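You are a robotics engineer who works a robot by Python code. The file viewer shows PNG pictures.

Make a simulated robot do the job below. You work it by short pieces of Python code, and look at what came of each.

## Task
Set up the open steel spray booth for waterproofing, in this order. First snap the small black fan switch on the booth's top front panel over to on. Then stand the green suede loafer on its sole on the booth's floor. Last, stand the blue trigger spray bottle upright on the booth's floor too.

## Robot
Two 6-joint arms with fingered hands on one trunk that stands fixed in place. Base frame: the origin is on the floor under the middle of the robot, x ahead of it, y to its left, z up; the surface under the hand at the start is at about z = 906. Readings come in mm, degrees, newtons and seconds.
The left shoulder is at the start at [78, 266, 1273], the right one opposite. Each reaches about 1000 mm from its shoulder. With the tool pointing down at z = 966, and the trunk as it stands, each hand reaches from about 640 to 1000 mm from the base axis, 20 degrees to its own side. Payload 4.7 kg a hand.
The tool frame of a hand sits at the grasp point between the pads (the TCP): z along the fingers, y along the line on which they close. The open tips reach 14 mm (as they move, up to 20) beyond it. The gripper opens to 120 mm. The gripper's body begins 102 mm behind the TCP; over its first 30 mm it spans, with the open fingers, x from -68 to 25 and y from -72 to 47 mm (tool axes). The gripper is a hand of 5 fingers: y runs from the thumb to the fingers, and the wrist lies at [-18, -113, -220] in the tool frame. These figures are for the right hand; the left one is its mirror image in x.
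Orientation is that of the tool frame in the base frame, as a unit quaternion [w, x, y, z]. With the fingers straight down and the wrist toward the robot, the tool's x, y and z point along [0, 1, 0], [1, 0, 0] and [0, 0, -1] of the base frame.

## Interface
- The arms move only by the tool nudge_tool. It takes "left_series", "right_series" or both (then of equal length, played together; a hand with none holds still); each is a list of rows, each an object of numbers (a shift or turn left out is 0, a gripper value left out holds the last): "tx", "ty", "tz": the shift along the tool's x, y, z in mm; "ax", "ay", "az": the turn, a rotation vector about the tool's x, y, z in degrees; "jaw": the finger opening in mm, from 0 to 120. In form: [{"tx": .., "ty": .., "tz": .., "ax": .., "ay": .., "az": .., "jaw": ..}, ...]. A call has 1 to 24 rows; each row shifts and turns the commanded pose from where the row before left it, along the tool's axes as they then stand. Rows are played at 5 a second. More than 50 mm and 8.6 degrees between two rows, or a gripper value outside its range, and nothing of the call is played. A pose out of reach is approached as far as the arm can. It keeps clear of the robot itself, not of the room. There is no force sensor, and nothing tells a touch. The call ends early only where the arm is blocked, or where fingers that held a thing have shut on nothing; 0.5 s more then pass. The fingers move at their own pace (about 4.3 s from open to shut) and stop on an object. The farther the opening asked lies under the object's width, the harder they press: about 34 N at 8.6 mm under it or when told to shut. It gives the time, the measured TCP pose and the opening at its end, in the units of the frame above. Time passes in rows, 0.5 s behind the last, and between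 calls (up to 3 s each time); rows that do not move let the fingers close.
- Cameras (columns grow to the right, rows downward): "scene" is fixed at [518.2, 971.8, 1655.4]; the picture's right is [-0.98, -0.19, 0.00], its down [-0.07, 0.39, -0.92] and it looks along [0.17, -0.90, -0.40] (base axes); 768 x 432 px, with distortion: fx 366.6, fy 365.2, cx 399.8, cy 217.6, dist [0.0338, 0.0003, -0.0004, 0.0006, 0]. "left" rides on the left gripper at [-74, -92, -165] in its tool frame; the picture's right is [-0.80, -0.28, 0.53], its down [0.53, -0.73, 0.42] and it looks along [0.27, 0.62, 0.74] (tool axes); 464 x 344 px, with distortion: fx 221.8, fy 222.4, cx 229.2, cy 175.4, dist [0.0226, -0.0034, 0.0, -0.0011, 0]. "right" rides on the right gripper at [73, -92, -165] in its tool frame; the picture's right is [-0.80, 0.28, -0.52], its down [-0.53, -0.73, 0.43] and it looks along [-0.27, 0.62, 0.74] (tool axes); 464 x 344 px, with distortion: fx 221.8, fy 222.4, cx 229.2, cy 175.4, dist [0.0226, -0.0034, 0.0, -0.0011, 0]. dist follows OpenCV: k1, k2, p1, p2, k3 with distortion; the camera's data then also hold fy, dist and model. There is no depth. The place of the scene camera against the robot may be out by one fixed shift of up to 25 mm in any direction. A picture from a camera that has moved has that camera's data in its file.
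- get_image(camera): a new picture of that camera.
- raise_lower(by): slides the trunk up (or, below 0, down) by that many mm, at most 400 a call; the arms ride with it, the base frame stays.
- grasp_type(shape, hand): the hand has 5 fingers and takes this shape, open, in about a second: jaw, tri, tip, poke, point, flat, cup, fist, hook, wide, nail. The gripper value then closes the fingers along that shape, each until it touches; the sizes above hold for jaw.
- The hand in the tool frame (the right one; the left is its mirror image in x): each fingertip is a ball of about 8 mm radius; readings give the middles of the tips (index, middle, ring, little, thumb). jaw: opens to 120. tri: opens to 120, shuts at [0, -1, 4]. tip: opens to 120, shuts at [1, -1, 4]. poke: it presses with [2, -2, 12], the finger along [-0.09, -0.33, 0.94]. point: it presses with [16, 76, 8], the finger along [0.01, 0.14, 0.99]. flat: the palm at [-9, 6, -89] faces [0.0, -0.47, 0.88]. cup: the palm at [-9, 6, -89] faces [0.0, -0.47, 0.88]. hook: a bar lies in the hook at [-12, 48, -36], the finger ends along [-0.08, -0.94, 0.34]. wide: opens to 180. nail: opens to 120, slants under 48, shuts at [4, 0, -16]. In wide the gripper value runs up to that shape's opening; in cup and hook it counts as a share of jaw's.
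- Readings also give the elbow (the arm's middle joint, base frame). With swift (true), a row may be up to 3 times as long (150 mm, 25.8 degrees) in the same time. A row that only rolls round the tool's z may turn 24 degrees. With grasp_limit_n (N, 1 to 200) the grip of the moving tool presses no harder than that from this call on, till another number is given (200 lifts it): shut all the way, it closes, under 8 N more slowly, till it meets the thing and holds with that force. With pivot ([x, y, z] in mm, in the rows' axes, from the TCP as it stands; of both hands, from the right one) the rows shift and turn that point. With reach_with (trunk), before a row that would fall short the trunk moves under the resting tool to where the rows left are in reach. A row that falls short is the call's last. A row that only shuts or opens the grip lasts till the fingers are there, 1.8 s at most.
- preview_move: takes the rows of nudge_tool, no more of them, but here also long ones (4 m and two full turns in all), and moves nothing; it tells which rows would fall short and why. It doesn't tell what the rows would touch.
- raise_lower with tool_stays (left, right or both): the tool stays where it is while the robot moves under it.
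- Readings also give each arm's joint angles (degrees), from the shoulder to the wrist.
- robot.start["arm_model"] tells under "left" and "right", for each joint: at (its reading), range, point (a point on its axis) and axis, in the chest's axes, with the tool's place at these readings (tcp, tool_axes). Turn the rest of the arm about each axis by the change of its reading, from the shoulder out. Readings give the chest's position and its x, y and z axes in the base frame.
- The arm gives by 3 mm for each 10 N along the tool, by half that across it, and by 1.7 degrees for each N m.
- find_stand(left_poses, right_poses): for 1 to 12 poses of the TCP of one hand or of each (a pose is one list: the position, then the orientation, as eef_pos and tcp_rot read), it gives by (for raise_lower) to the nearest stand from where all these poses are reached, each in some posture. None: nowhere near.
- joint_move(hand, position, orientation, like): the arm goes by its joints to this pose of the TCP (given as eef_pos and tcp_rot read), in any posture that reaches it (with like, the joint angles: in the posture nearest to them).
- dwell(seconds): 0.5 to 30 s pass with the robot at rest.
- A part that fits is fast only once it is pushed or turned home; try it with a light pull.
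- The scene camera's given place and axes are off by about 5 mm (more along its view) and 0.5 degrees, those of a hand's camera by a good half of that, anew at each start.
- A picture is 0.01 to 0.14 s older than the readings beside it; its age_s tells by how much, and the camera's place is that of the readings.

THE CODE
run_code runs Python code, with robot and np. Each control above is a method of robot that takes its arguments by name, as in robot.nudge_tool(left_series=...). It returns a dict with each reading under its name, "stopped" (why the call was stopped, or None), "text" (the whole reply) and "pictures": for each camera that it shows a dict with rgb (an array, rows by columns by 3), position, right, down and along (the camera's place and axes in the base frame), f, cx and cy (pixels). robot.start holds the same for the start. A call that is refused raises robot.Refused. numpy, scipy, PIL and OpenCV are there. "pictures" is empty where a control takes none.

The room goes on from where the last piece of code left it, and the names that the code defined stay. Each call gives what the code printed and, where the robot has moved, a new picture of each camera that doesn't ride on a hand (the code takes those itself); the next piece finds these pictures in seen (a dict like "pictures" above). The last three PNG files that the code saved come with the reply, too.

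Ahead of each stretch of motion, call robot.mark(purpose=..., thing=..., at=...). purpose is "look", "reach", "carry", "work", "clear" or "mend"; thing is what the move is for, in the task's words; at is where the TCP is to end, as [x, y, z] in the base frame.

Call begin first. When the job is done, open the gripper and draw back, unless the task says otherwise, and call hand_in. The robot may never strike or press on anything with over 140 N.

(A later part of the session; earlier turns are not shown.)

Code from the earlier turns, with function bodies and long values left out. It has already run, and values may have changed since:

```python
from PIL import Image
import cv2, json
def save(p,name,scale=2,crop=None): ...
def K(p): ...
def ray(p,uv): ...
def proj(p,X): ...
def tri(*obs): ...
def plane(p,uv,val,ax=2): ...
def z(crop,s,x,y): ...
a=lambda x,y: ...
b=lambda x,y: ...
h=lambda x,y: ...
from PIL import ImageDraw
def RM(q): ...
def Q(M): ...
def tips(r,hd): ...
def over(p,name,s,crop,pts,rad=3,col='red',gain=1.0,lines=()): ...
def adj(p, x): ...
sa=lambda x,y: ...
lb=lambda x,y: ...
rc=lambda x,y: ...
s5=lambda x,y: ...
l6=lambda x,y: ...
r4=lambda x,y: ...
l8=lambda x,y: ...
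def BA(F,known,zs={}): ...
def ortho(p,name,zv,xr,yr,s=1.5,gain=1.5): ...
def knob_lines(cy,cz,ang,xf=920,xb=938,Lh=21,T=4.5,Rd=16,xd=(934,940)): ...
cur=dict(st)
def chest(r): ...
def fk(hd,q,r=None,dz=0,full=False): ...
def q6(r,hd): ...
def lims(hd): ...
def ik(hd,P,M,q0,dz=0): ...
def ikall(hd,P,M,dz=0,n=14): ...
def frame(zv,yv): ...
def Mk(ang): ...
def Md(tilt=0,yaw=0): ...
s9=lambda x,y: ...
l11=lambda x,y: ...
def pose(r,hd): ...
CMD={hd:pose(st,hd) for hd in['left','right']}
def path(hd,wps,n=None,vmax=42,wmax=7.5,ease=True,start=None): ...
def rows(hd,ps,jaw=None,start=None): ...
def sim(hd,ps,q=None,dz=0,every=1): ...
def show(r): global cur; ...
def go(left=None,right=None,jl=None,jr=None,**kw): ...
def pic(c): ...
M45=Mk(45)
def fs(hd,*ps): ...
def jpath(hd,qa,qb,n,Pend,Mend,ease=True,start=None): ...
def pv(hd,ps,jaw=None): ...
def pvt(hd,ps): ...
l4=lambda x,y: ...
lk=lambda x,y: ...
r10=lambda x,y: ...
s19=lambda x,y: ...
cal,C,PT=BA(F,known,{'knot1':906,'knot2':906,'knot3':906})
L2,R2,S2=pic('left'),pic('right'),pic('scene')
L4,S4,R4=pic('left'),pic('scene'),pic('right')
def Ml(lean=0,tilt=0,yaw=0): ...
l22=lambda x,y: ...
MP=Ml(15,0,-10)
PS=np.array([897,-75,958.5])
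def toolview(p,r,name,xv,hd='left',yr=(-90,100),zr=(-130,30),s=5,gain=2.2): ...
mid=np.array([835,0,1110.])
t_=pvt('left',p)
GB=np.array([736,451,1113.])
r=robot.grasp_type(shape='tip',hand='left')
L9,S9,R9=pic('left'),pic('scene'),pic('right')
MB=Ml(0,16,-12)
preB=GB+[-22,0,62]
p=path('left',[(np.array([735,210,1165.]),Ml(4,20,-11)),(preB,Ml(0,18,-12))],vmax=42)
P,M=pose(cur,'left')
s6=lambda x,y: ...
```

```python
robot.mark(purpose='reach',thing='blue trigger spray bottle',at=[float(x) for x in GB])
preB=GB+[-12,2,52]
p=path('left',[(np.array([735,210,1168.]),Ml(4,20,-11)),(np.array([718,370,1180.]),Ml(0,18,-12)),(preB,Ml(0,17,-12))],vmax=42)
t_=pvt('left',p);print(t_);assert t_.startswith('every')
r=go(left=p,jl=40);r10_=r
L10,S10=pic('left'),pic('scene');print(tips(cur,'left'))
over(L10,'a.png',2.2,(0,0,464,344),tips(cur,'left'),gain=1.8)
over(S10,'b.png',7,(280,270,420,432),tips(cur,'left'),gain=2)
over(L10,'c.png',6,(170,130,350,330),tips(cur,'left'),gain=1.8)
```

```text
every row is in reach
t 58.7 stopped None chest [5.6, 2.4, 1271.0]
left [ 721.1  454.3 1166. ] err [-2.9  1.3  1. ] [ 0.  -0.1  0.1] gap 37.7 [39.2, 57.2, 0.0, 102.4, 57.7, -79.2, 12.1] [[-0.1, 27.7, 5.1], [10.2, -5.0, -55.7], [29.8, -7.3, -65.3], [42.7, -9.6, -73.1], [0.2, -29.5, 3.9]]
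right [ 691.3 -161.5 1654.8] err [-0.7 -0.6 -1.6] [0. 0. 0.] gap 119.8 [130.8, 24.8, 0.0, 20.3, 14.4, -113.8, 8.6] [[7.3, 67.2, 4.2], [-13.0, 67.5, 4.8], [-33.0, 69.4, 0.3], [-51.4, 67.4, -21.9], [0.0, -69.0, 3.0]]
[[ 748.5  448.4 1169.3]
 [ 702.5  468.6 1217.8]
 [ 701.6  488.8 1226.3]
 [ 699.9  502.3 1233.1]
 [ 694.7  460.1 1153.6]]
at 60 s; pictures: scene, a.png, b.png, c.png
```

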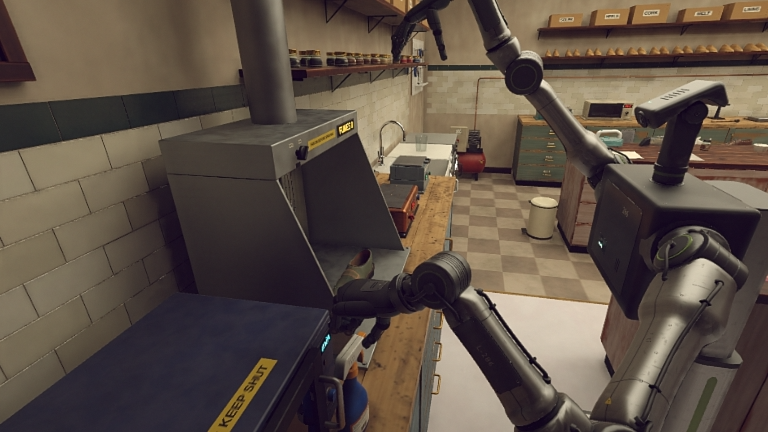

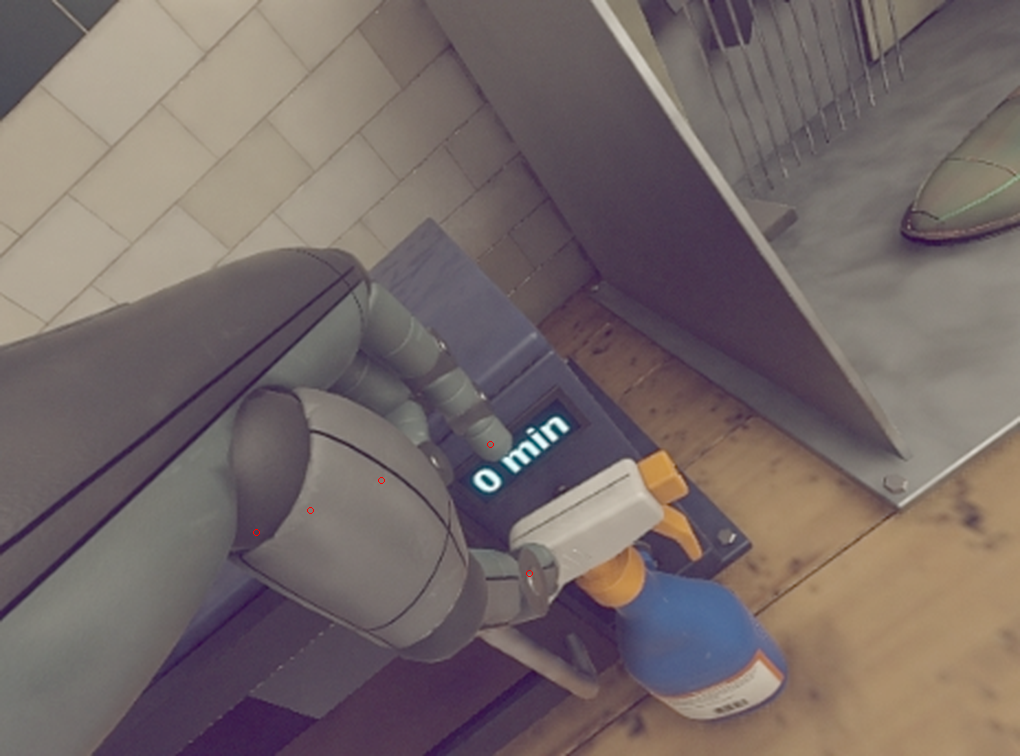

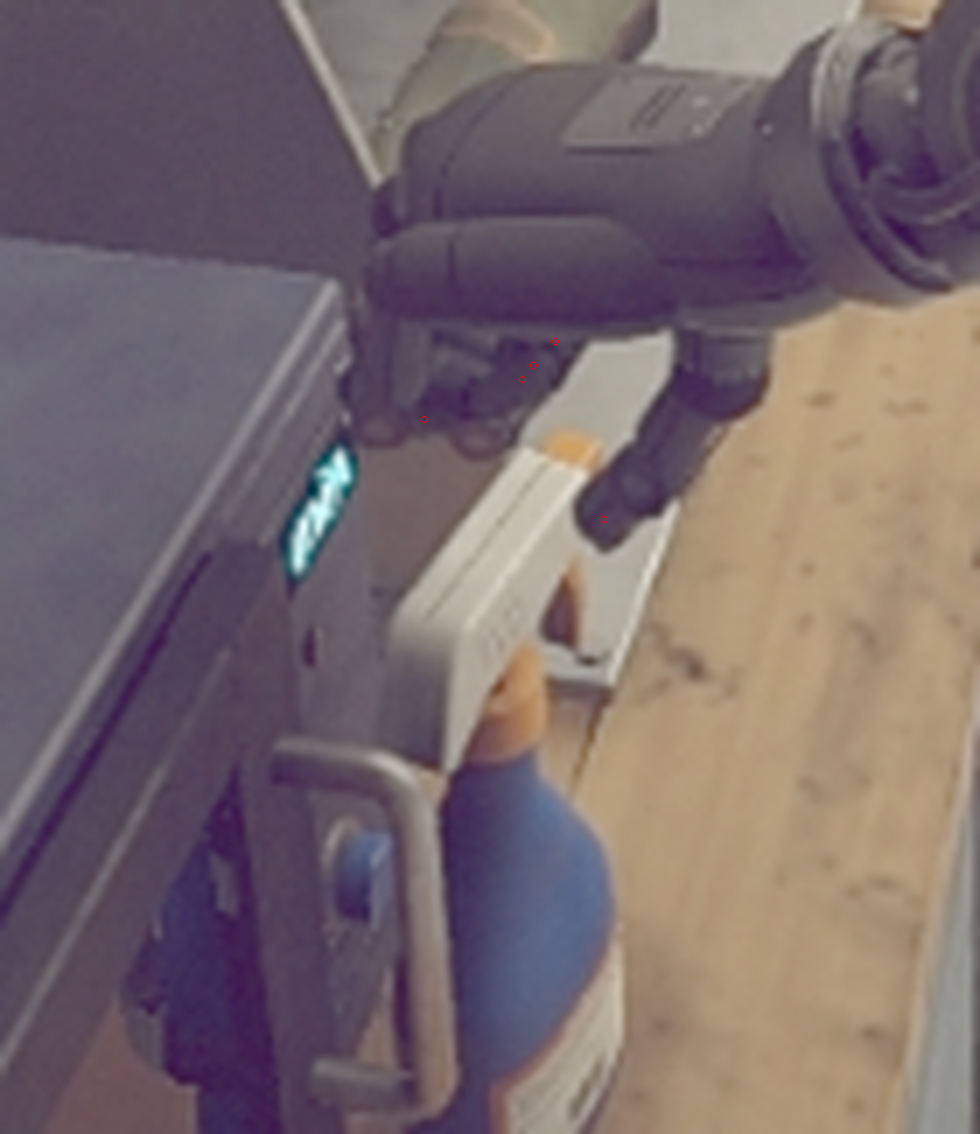

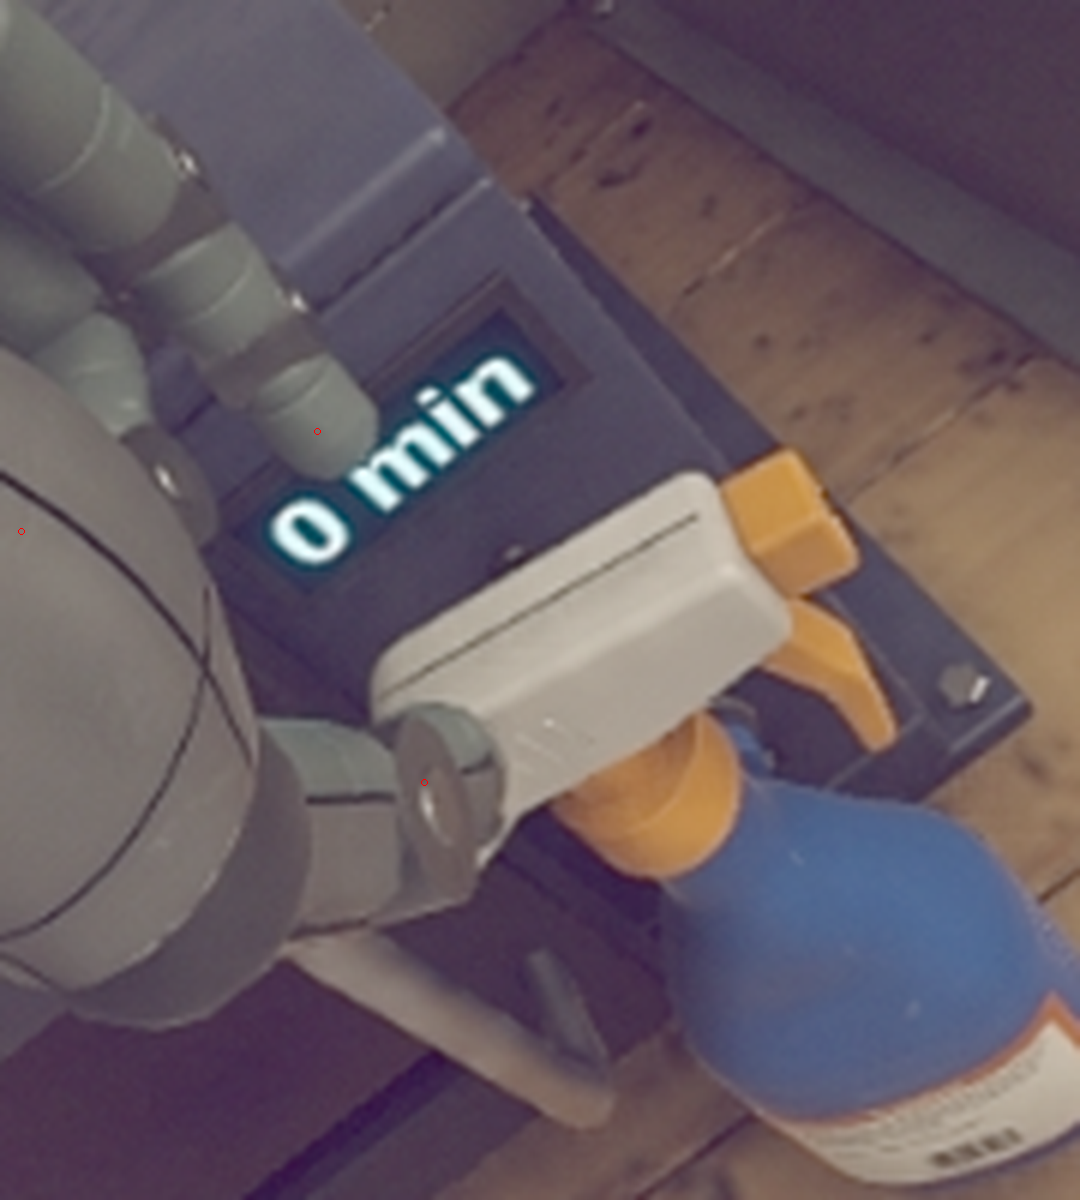

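```python
s7=lambda x,y:z((280,270),7,x,y); l6b=lambda x,y:z((170,130),6,x,y)
for nm,u,v in[('seam front',(553,462),(698,515)),('seam rear',(427,620),(382,697)),('far front',(527,447),(695,470)),('near front',(585,475),(735,565)),('nozzle top near',(600,442),(820,518)),('nozzle top far',(560,428),(792,448)),
 ('display',(320,510),(402,455)),('cab corner',(335,285),(442,135)),('panel corner',(343,320),(488,182)),('led',(310,647),(510,558)),('ribs',(503,635),(548,745)),('trig tip',(568,645),(882,742)),('handle bottom',(440,1105),(590,1105)),('label tl',(492,1085),(750,1110)),('label tr',(615,920),(1052,995))]:
    print(nm,tri((S10,s7(*u)),(L10,l6b(*v))))
ortho(L10,'a.png',1125,(660,820),(370,530),5)
ortho(S10,'b.png',1125,(660,820),(370,530),5)
def ell(c,zv,ra,rb,yaw=-12):
    u=np.array([-np.sin(np.radians(yaw)),np.cos(np.radians(yaw)),0]);v=np.array([u[1],-u[0],0])
    return [np.array([c[0],c[1],zv])+ra*np.cos(t)*u+rb*np.sin(t)*v for t in np.linspace(0,2*np.pi,40)]
bc=(736.5,450)
over(L10,'c.png',7,(220,190,370,340),[],gain=1.8,lines=[ell(bc,1076,15,15),ell(bc,1060,15,15),ell(bc,975,43,27),ell(bc,910,42,26)])
```

```text
seam front (array([ 725.3,  410.8, 1126.4]), [0.0, 0.0])
seam rear (array([ 741.6,  473.1, 1122.4]), [0.6, 0.6])
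far front (array([ 734.2,  406.4, 1126.1]), [0.7, 0.7])
near front (array([ 715.6,  411.3, 1123.7]), [0.0, 0.0])
nozzle top near (array([ 714.7,  396.7, 1122.7]), [0.9, 0.9])
nozzle top far (array([ 728.6,  392.4, 1122.3]), [0.7, 0.7])
display (array([ 781.4,  447.5, 1130. ]), [1.5, 1.5])
cab corner (array([ 791.8,  402.2, 1172.4]), [1.1, 1.1])
panel corner (array([ 790.7,  401.1, 1159.1]), [1.2, 1.2])
led (array([ 788.5,  449.2, 1081.7]), [0.3, 0.3])
ribs (array([ 727.1,  455.7, 1103.5]), [0.2, 0.2])
trig tip (array([ 722. ,  411.8, 1056.8]), [2.1, 2.1])
handle bottom (array([732.8, 513.9, 992.1]), [0.5, 0.5])
label tl (array([726.1, 488.3, 967.4]), [1.3, 1.3])
label tr (array([711.1, 420.1, 958.2]), [0.9, 0.9])
at 60 s; pictures: a.png, b.png, c.png
```

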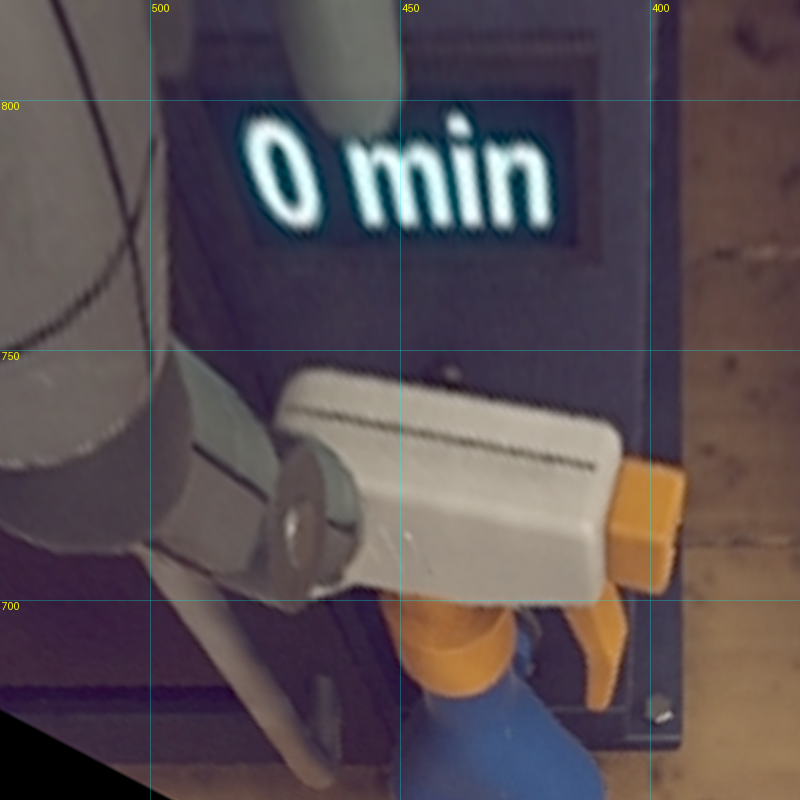

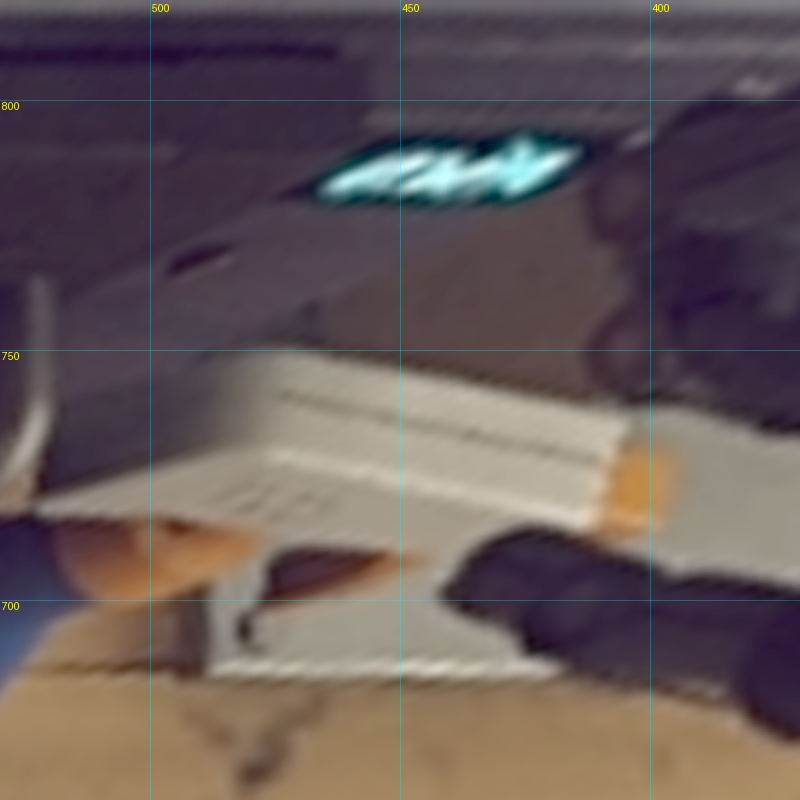

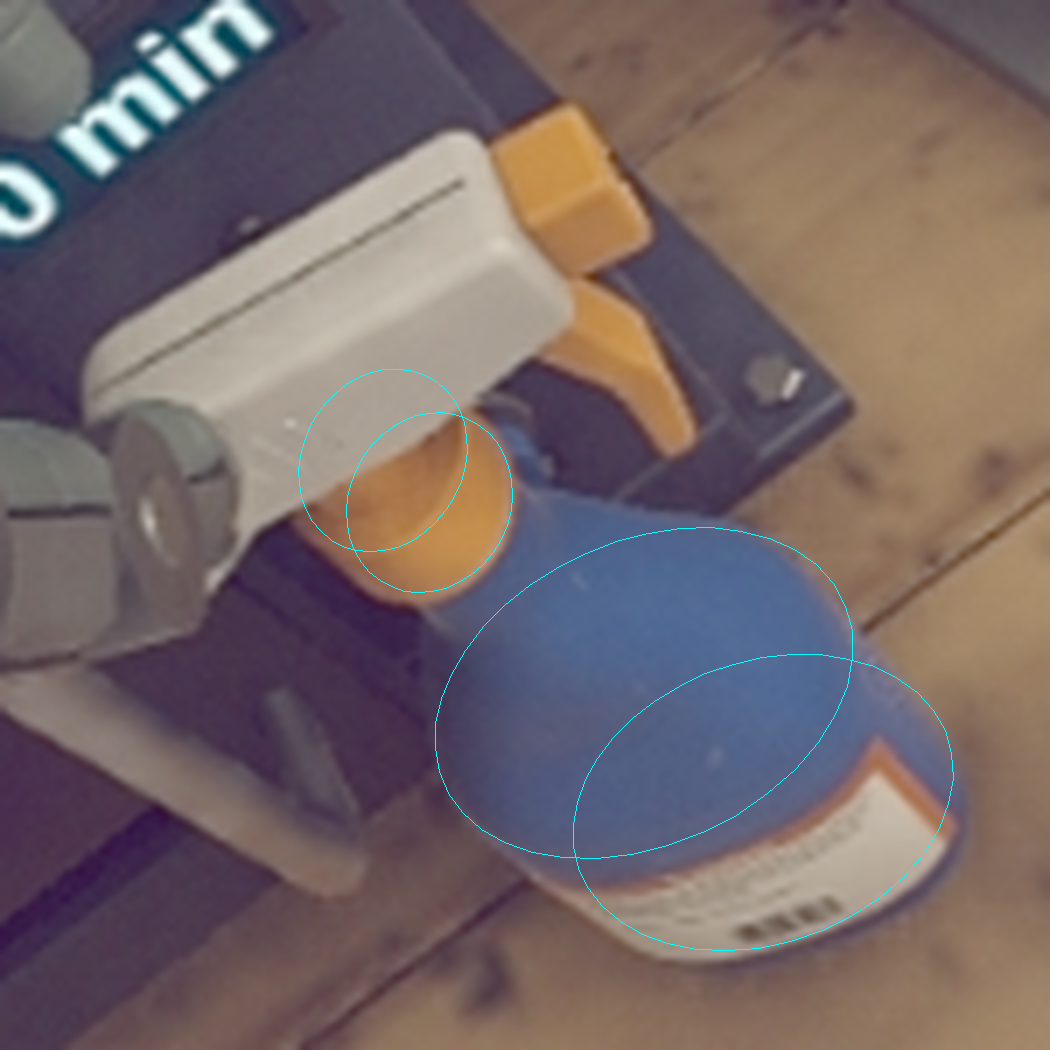

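```python
MB=Ml(0,16,-13);GB=np.array([737.2,448.3,1113.])
p=path('left',[(GB+[-1,0,28],MB),(GB,MB)],vmax=14)
print(len(p),pvt('left',p))
robot.mark(purpose='reach',thing='blue trigger spray bottle',at=[float(x) for x in GB])
r=go(left=p,jl=36)
L11,S11=pic('left'),pic('scene');print(tips(cur,'left'))
over(S11,'b.png',7,(280,270,420,432),tips(cur,'left'),gain=2)
over(L11,'c.png',5,(170,130,390,330),tips(cur,'left'),gain=1.8)
```

```text
6 every row is in reach
t 63.6 stopped None chest [5.7, 2.2, 1271.0]
left [ 736.1  446.9 1116.3] err [-1.1 -1.4  3.3] [0.4 0.  0.1] gap 35.5 [37.0, 52.3, 0.0, 100.1, 54.0, -77.7, 8.0] [[0.1, 27.4, 4.3], [10.2, -5.0, -55.7], [29.8, -7.3, -65.3], [42.7, -9.6, -73.1], [0.4, -26.9, 4.4]]
right [ 691.2 -161.6 1654.9] err [-0.8 -0.7 -1.5] [0. 0. 0.] gap 119.8 [130.8, 24.8, 0.0, 20.3, 14.4, -113.9, 8.6] [[7.3, 67.2, 4.2], [-13.0, 67.5, 4.8], [-33.0, 69.4, 0.3], [-51.4, 67.4, -21.9], [0.0, -69.0, 3.0]]
[[ 763.   440.8 1119.7]
 [ 718.7  461.  1168.6]
 [ 718.4  481.1 1177.3]
 [ 717.   494.6 1184.3]
 [ 712.2  452.9 1104.7]]
at 65 s; pictures: scene, b.png, c.png
```

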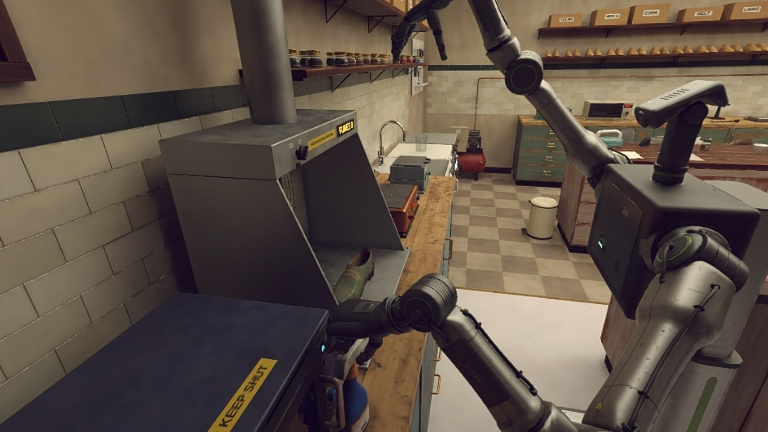

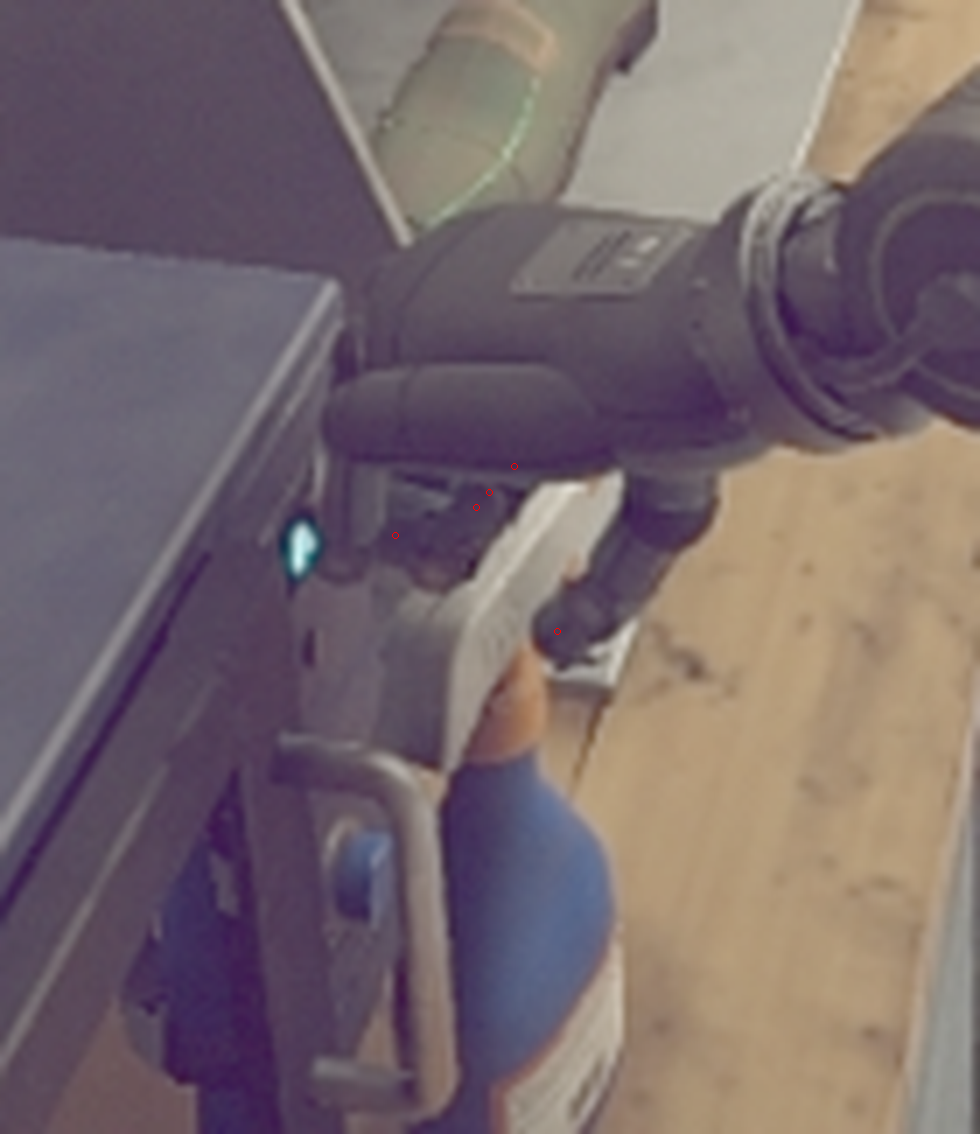

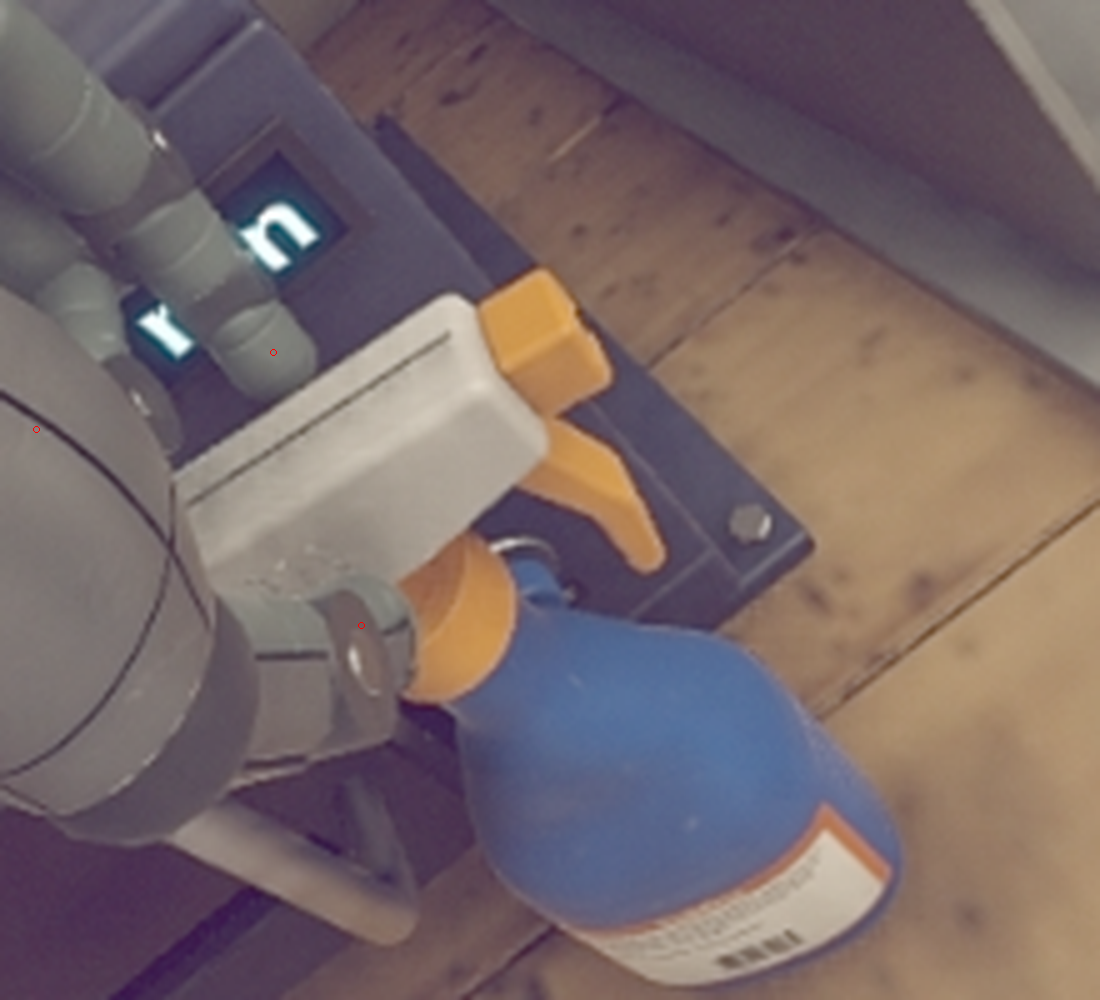

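```python
GB=GB+[-1.5,2.3,-2.5]
robot.mark(purpose='reach',thing='blue trigger spray bottle',at=[float(x) for x in GB])
r=go(left=[(GB,MB),(GB,MB)],jl=[31,0],grasp_limit_n=25);r12=r
L12,S12=pic('left'),pic('scene');print(tips(cur,'left'))
over(S12,'b.png',7,(280,270,420,432),tips(cur,'left'),gain=2)
over(L12,'c.png',5,(170,130,390,330),tips(cur,'left'),gain=1.8)
```

```text
t 67.0 stopped None chest [5.7, 2.3, 1271.0]
left [ 734.1  450.1 1112.5] err [-1.6 -0.5  2. ] [0.4 0.1 0.1] gap 19.0 [36.5, 52.6, 0.0, 100.2, 54.2, -77.5, 8.0] [[-0.4, 16.3, 4.6], [9.8, -3.4, -64.7], [28.6, -7.8, -73.0], [42.9, -9.0, -81.1], [1.5, -19.0, 3.1]]
right [ 691.4 -161.4 1654.8] err [-0.6 -0.5 -1.6] [0. 0. 0.] gap 119.8 [130.8, 24.8, 0.0, 20.3, 14.4, -113.8, 8.6] [[7.3, 67.2, 4.2], [-13.0, 67.5, 4.8], [-33.0, 69.4, 0.3], [-51.4, 67.4, -21.9], [0.0, -69.0, 3.0]]
[[ 750.5  445.9 1112.5]
 [ 715.8  464.  1173.9]
 [ 713.7  483.7 1180.8]
 [ 713.6  498.4 1188.3]
 [ 717.5  455.5 1104.3]]
at 68 s; pictures: scene, b.png, c.png
```

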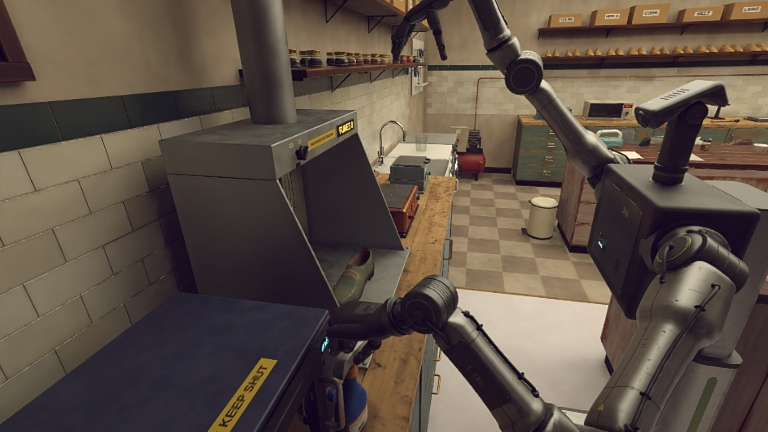

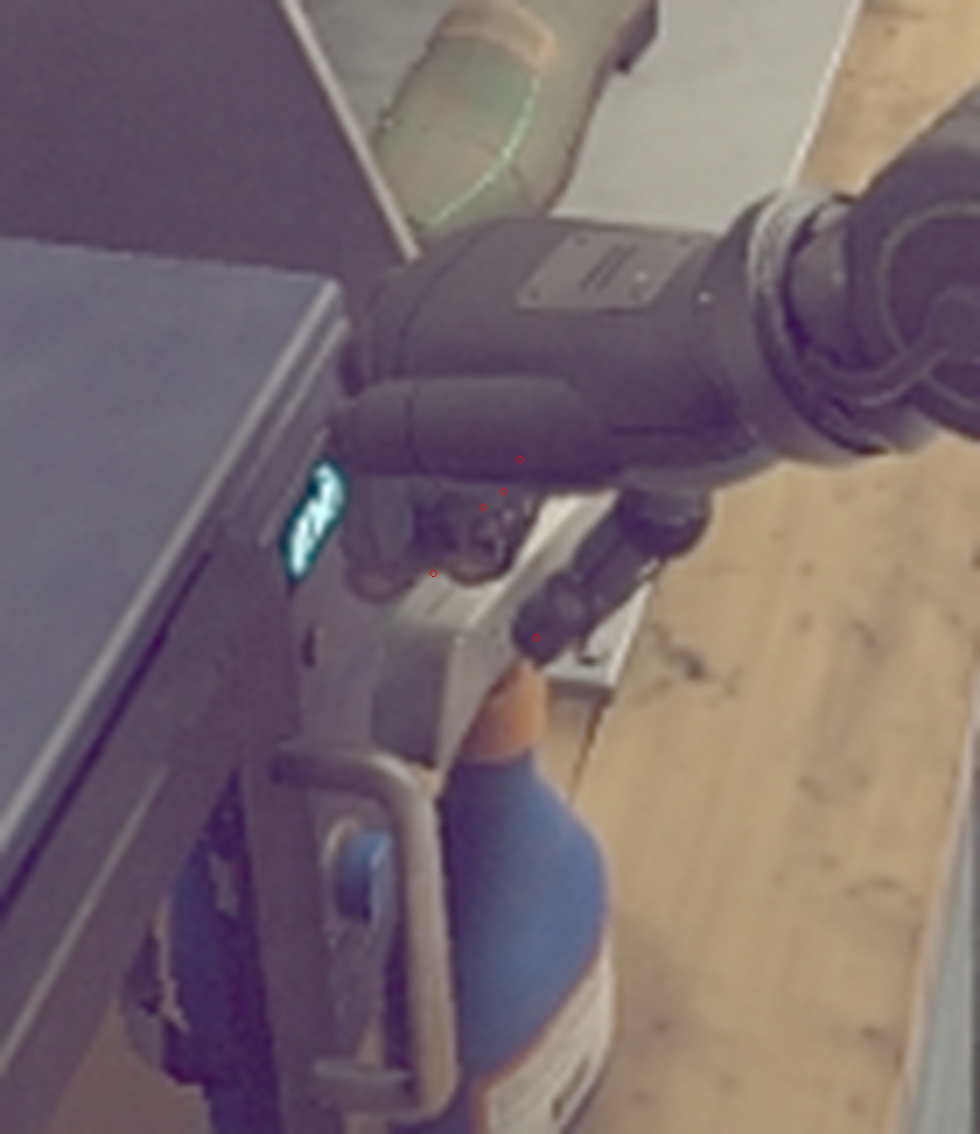

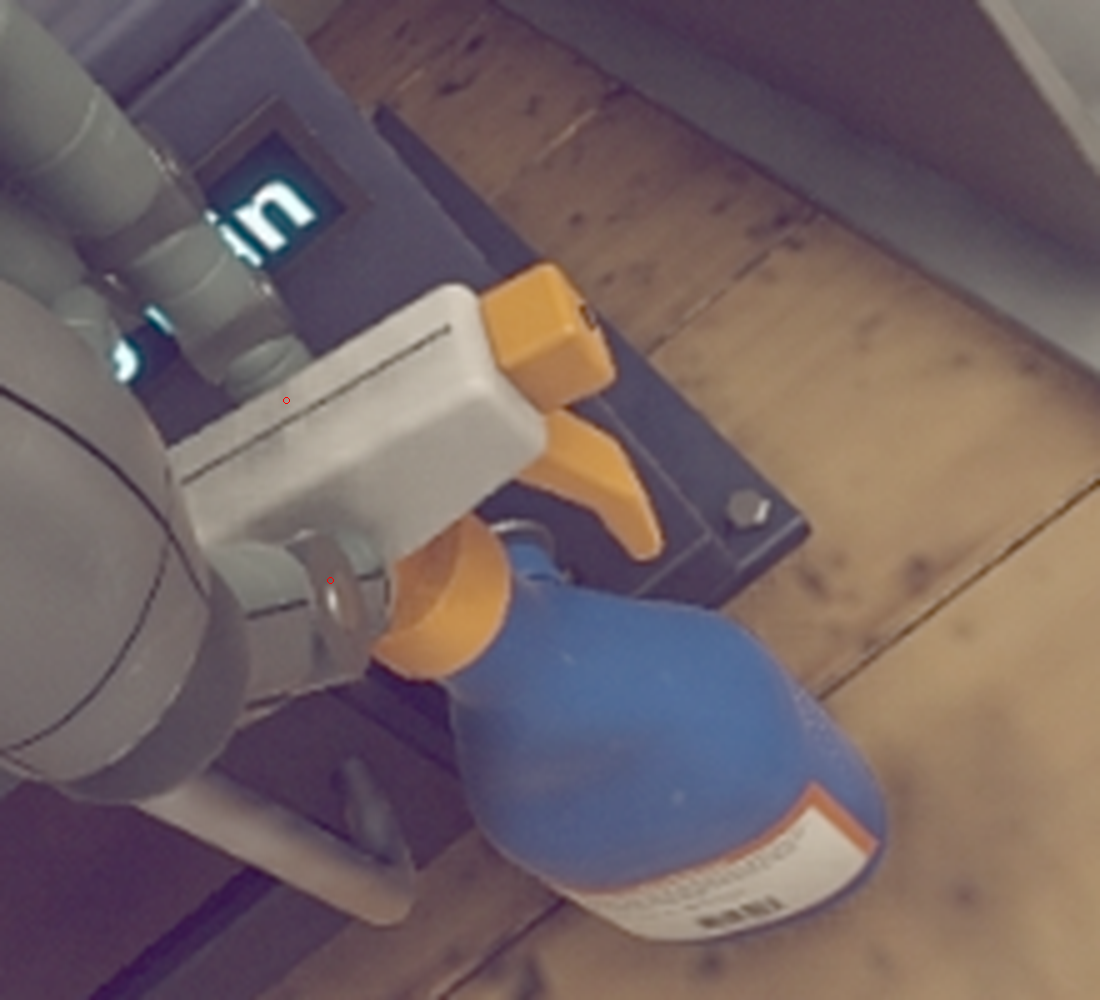

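```python
R12=pic('right');ortho(R12,'a.png',925,(700,1200),(-400,300),1.5,gain=2)
PB=np.array([880,165,1123.5])
robot.mark(purpose='carry',thing='blue trigger spray bottle',at=[float(x) for x in PB])
p=path('left',[(GB+[-5,0,16],MB),(np.array([708,432,1150.]),MB),(np.array([695,345,1160.]),MB)],vmax=20)
t_=pvt('left',p);print(len(p),t_);assert t_.startswith('every')
r=go(left=p);r13=r
L13,S13=pic('left'),pic('scene');print(tips(cur,'left'))
over(S13,'b.png',6,(300,240,460,420),tips(cur,'left'),gain=2)
over(L13,'c.png',5,(170,130,390,330),tips(cur,'left'),gain=1.8)
```

```text
10 every row is in reach
t 73.3 stopped None chest [6.3, 1.9, 1270.4]
left [ 692.5  344.3 1161. ] err [-2.5 -0.7  1. ] [ 0.3  0.  -0. ] gap 18.5 [42.7, 44.8, 0.0, 115.8, 46.9, -94.9, 20.6] [[-0.4, 16.7, 5.3], [10.4, -3.2, -70.3], [29.8, -4.8, -78.0], [43.9, -5.9, -84.5], [0.2, -18.4, 2.9]]
right [ 691.6 -161.2 1654.9] err [-0.4 -0.3 -1.5] [-0.1  0.1  0. ] gap 119.8 [130.8, 24.8, 0.0, 20.4, 14.4, -113.9, 8.7] [[7.3, 67.2, 4.2], [-13.0, 67.5, 4.8], [-33.0, 69.4, 0.3], [-51.4, 67.4, -21.9], [0.0, -69.0, 3.0]]
[[ 709.5  340.  1160.5]
 [ 673.   359.2 1227.8]
 [ 673.8  378.9 1234.8]
 [ 674.2  393.2 1240.8]
 [ 676.1  348.3 1153.2]]
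at 74 s; pictures: scene, a.png, b.png, c.png
```

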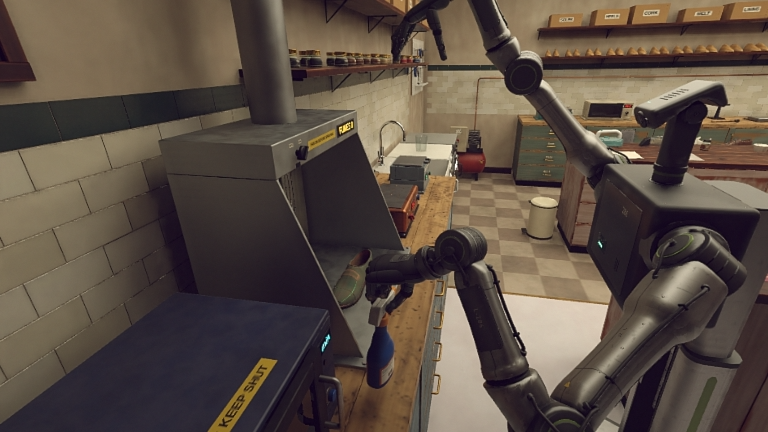

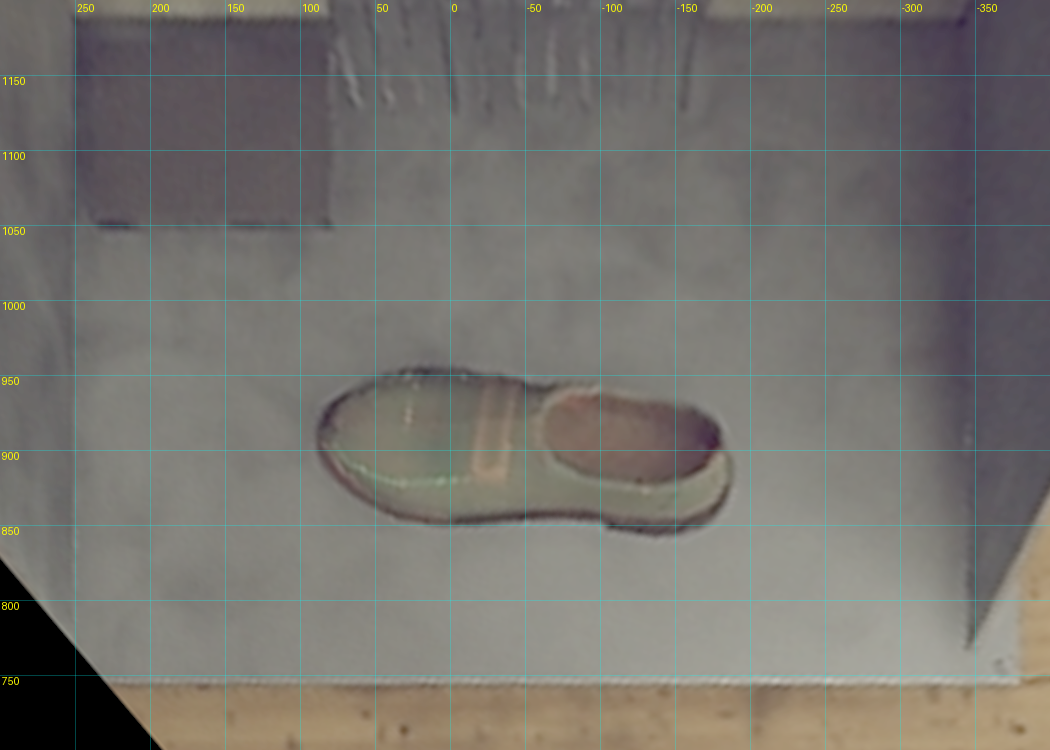

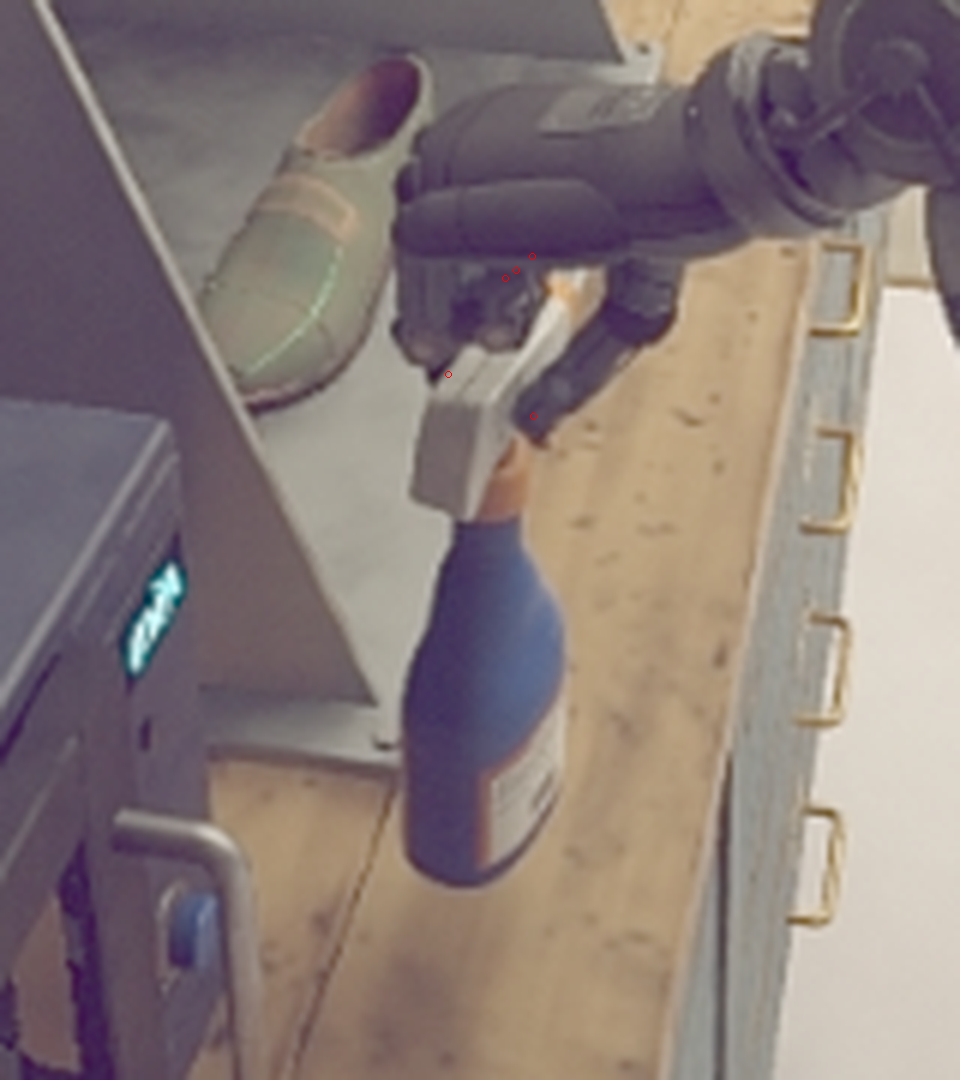

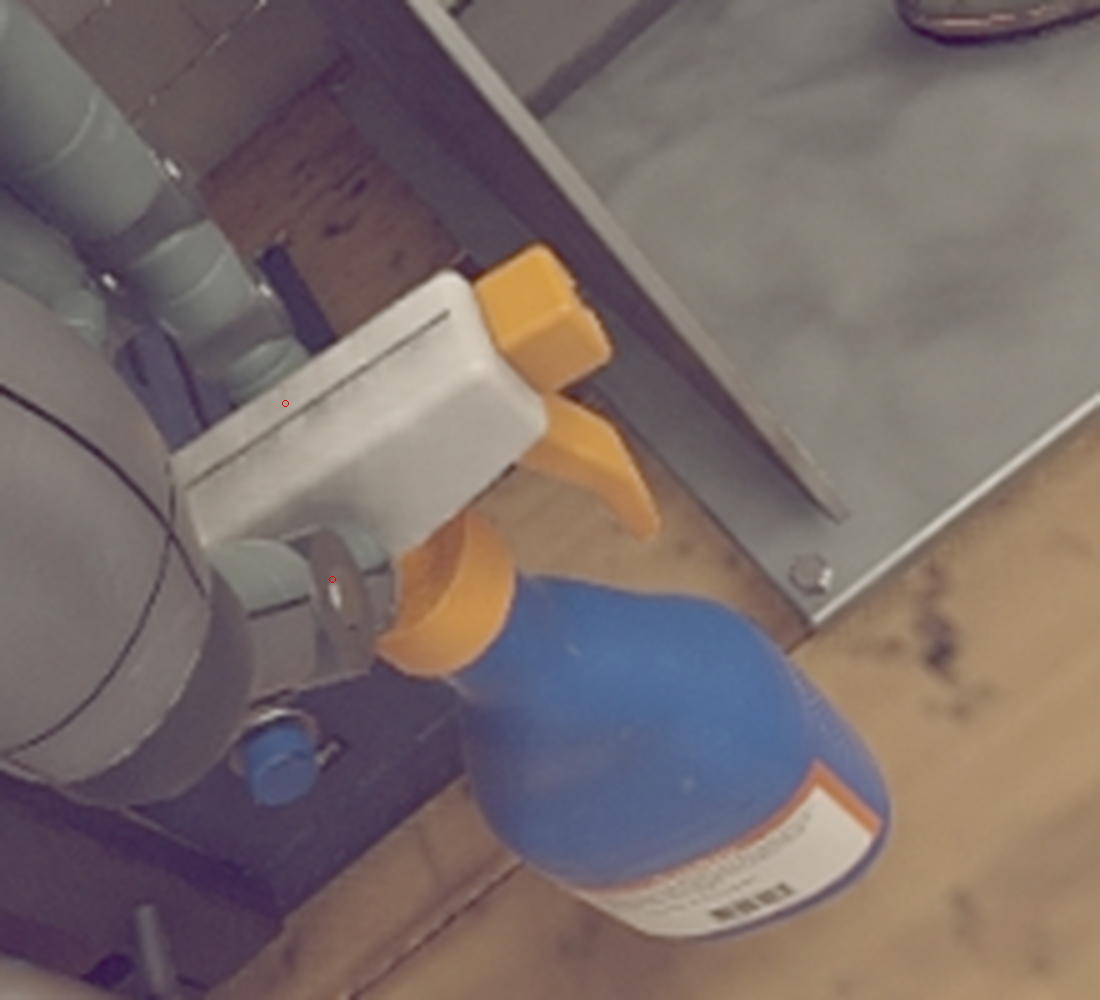

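```python
l5=lambda x,y:z((170,130),5,x,y); s6b=lambda x,y:z((300,240),6,x,y)
P,M=pose(cur,'left')
for nm,u,v,ref in[('label tl',(478,770),(550,878),[726.1,488.3,967.4]),('label tr',(562,683),(820,762),[711.1,420.1,961])]:
    X,e=tri((S13,s6b(*u)),(L13,l5(*v)));print(nm,X-P,np.array(ref)-pose(r12,'left')[0],e)
MQ=Ml(0,14,-18);PB=np.array([872,168,1123.5])
p=path('left',[(np.array([702,245,1160.]),MB),(np.array([770,178,1158.]),Ml(0,15,-16)),(PB+[0,0,16],MQ)],vmax=22)
sim('left',p,every=2)
t_=pvt('left',p+[(PB,MQ)]);print(len(p),t_);assert t_.startswith('every')
robot.mark(purpose='carry',thing='blue trigger spray bottle',at=[float(x) for x in PB])
r=go(left=p);r14=r
L14,S14,R14=pic('left'),pic('scene'),pic('right');print(tips(cur,'left'))
over(R14,'a.png',5,(0,90,180,270),tips(cur,'left'),gain=2)
over(S14,'b.png',6,(280,180,440,340),tips(cur,'left'),gain=2)
over(L14,'c.png',5,(170,130,390,330),tips(cur,'left'),gain=1.8)
```

```text
label tl [  -2.    34.6 -147.9] [  -8.    38.2 -145.1] [2.5, 2.5]
label tr [ -15.7  -32.7 -163.5] [ -23.   -30.  -151.5] [1.7, 1.7]
0 [ 695.  338. 1160.] [ 43.  43. 115.  46. -95.  20.] 0.0 elb [ 372.  522. 1086.] wr [ 534.  393. 1341.]
2 [ 696.  302. 1160.] [  45.   37.  116.   41. -100.   20.] 0.0 elb [ 395.  482. 1072.] wr [ 535.  357. 1341.]
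4 [ 700.  258. 1160.] [  48.   30.  117.   34. -105.   18.] 0.0 elb [ 418.  428. 1058.] wr [ 539.  314. 1341.]
6 [ 715.  218. 1160.] [  50.   23.  114.   28. -106.   15.] 0.0 elb [ 436.  376. 1053.] wr [ 555.  276. 1341.]
8 [ 746.  189. 1159.] [  53.   18.  108.   24. -104.   11.] 0.0 elb [ 450.  338. 1059.] wr [ 590.  250. 1342.]
10 [ 787.  175. 1157.] [ 56.  16.  98.  23. -98.   8.] 0.0 elb [ 461.  321. 1074.] wr [ 633.  239. 1341.]
12 [ 830.  170. 1149.] [ 59.  16.  88.  23. -92.   4.] 0.0 elb [ 472.  312. 1091.] wr [ 678.  235. 1334.]
14 [ 865.  168. 1141.] [ 61.  16.  79.  23. -86.   1.] 0.0 elb [ 481.  305. 1109.] wr [ 715.  235. 1327.]
15 [ 872.  168. 1140.] [ 62.  16.  77.  23. -85.   1.] 0.0 elb [ 483.  304. 1113.] wr [ 722.  235. 1326.]
16 every row is in reach
t 81.2 stopped None chest [7.8, 0.4, 1270.7]
left [ 869.8  166.8 1139.5] err [-2.2 -1.2  0. ] [0.5 0.  0.3] gap 18.3 [61.6, 15.5, 0.0, 78.9, 22.5, -86.3, 1.2] [[-1.8, 17.0, 3.8], [10.4, -3.2, -70.3], [29.8, -4.8, -78.0], [43.9, -5.9, -84.5], [-1.9, -19.0, 2.1]]
right [ 692.1 -163.2 1655.6] err [ 0.1 -2.3 -0.8] [0. 0. 0.] gap 119.8 [130.8, 24.8, 0.0, 20.6, 14.4, -114.1, 8.7] [[7.3, 67.2, 4.2], [-13.0, 67.5, 4.8], [-33.0, 69.4, 0.3], [-51.4, 67.4, -21.9], [0.0, -69.0, 3.0]]
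[[ 885.8  159.8 1139.9]
 [ 853.9  182.3 1207.1]
 [ 856.5  201.7 1214.3]
 [ 858.3  215.9 1220.5]
 [ 852.1  170.5 1132.9]]
at 83 s; pictures: scene, a.png, b.png, c.png
```

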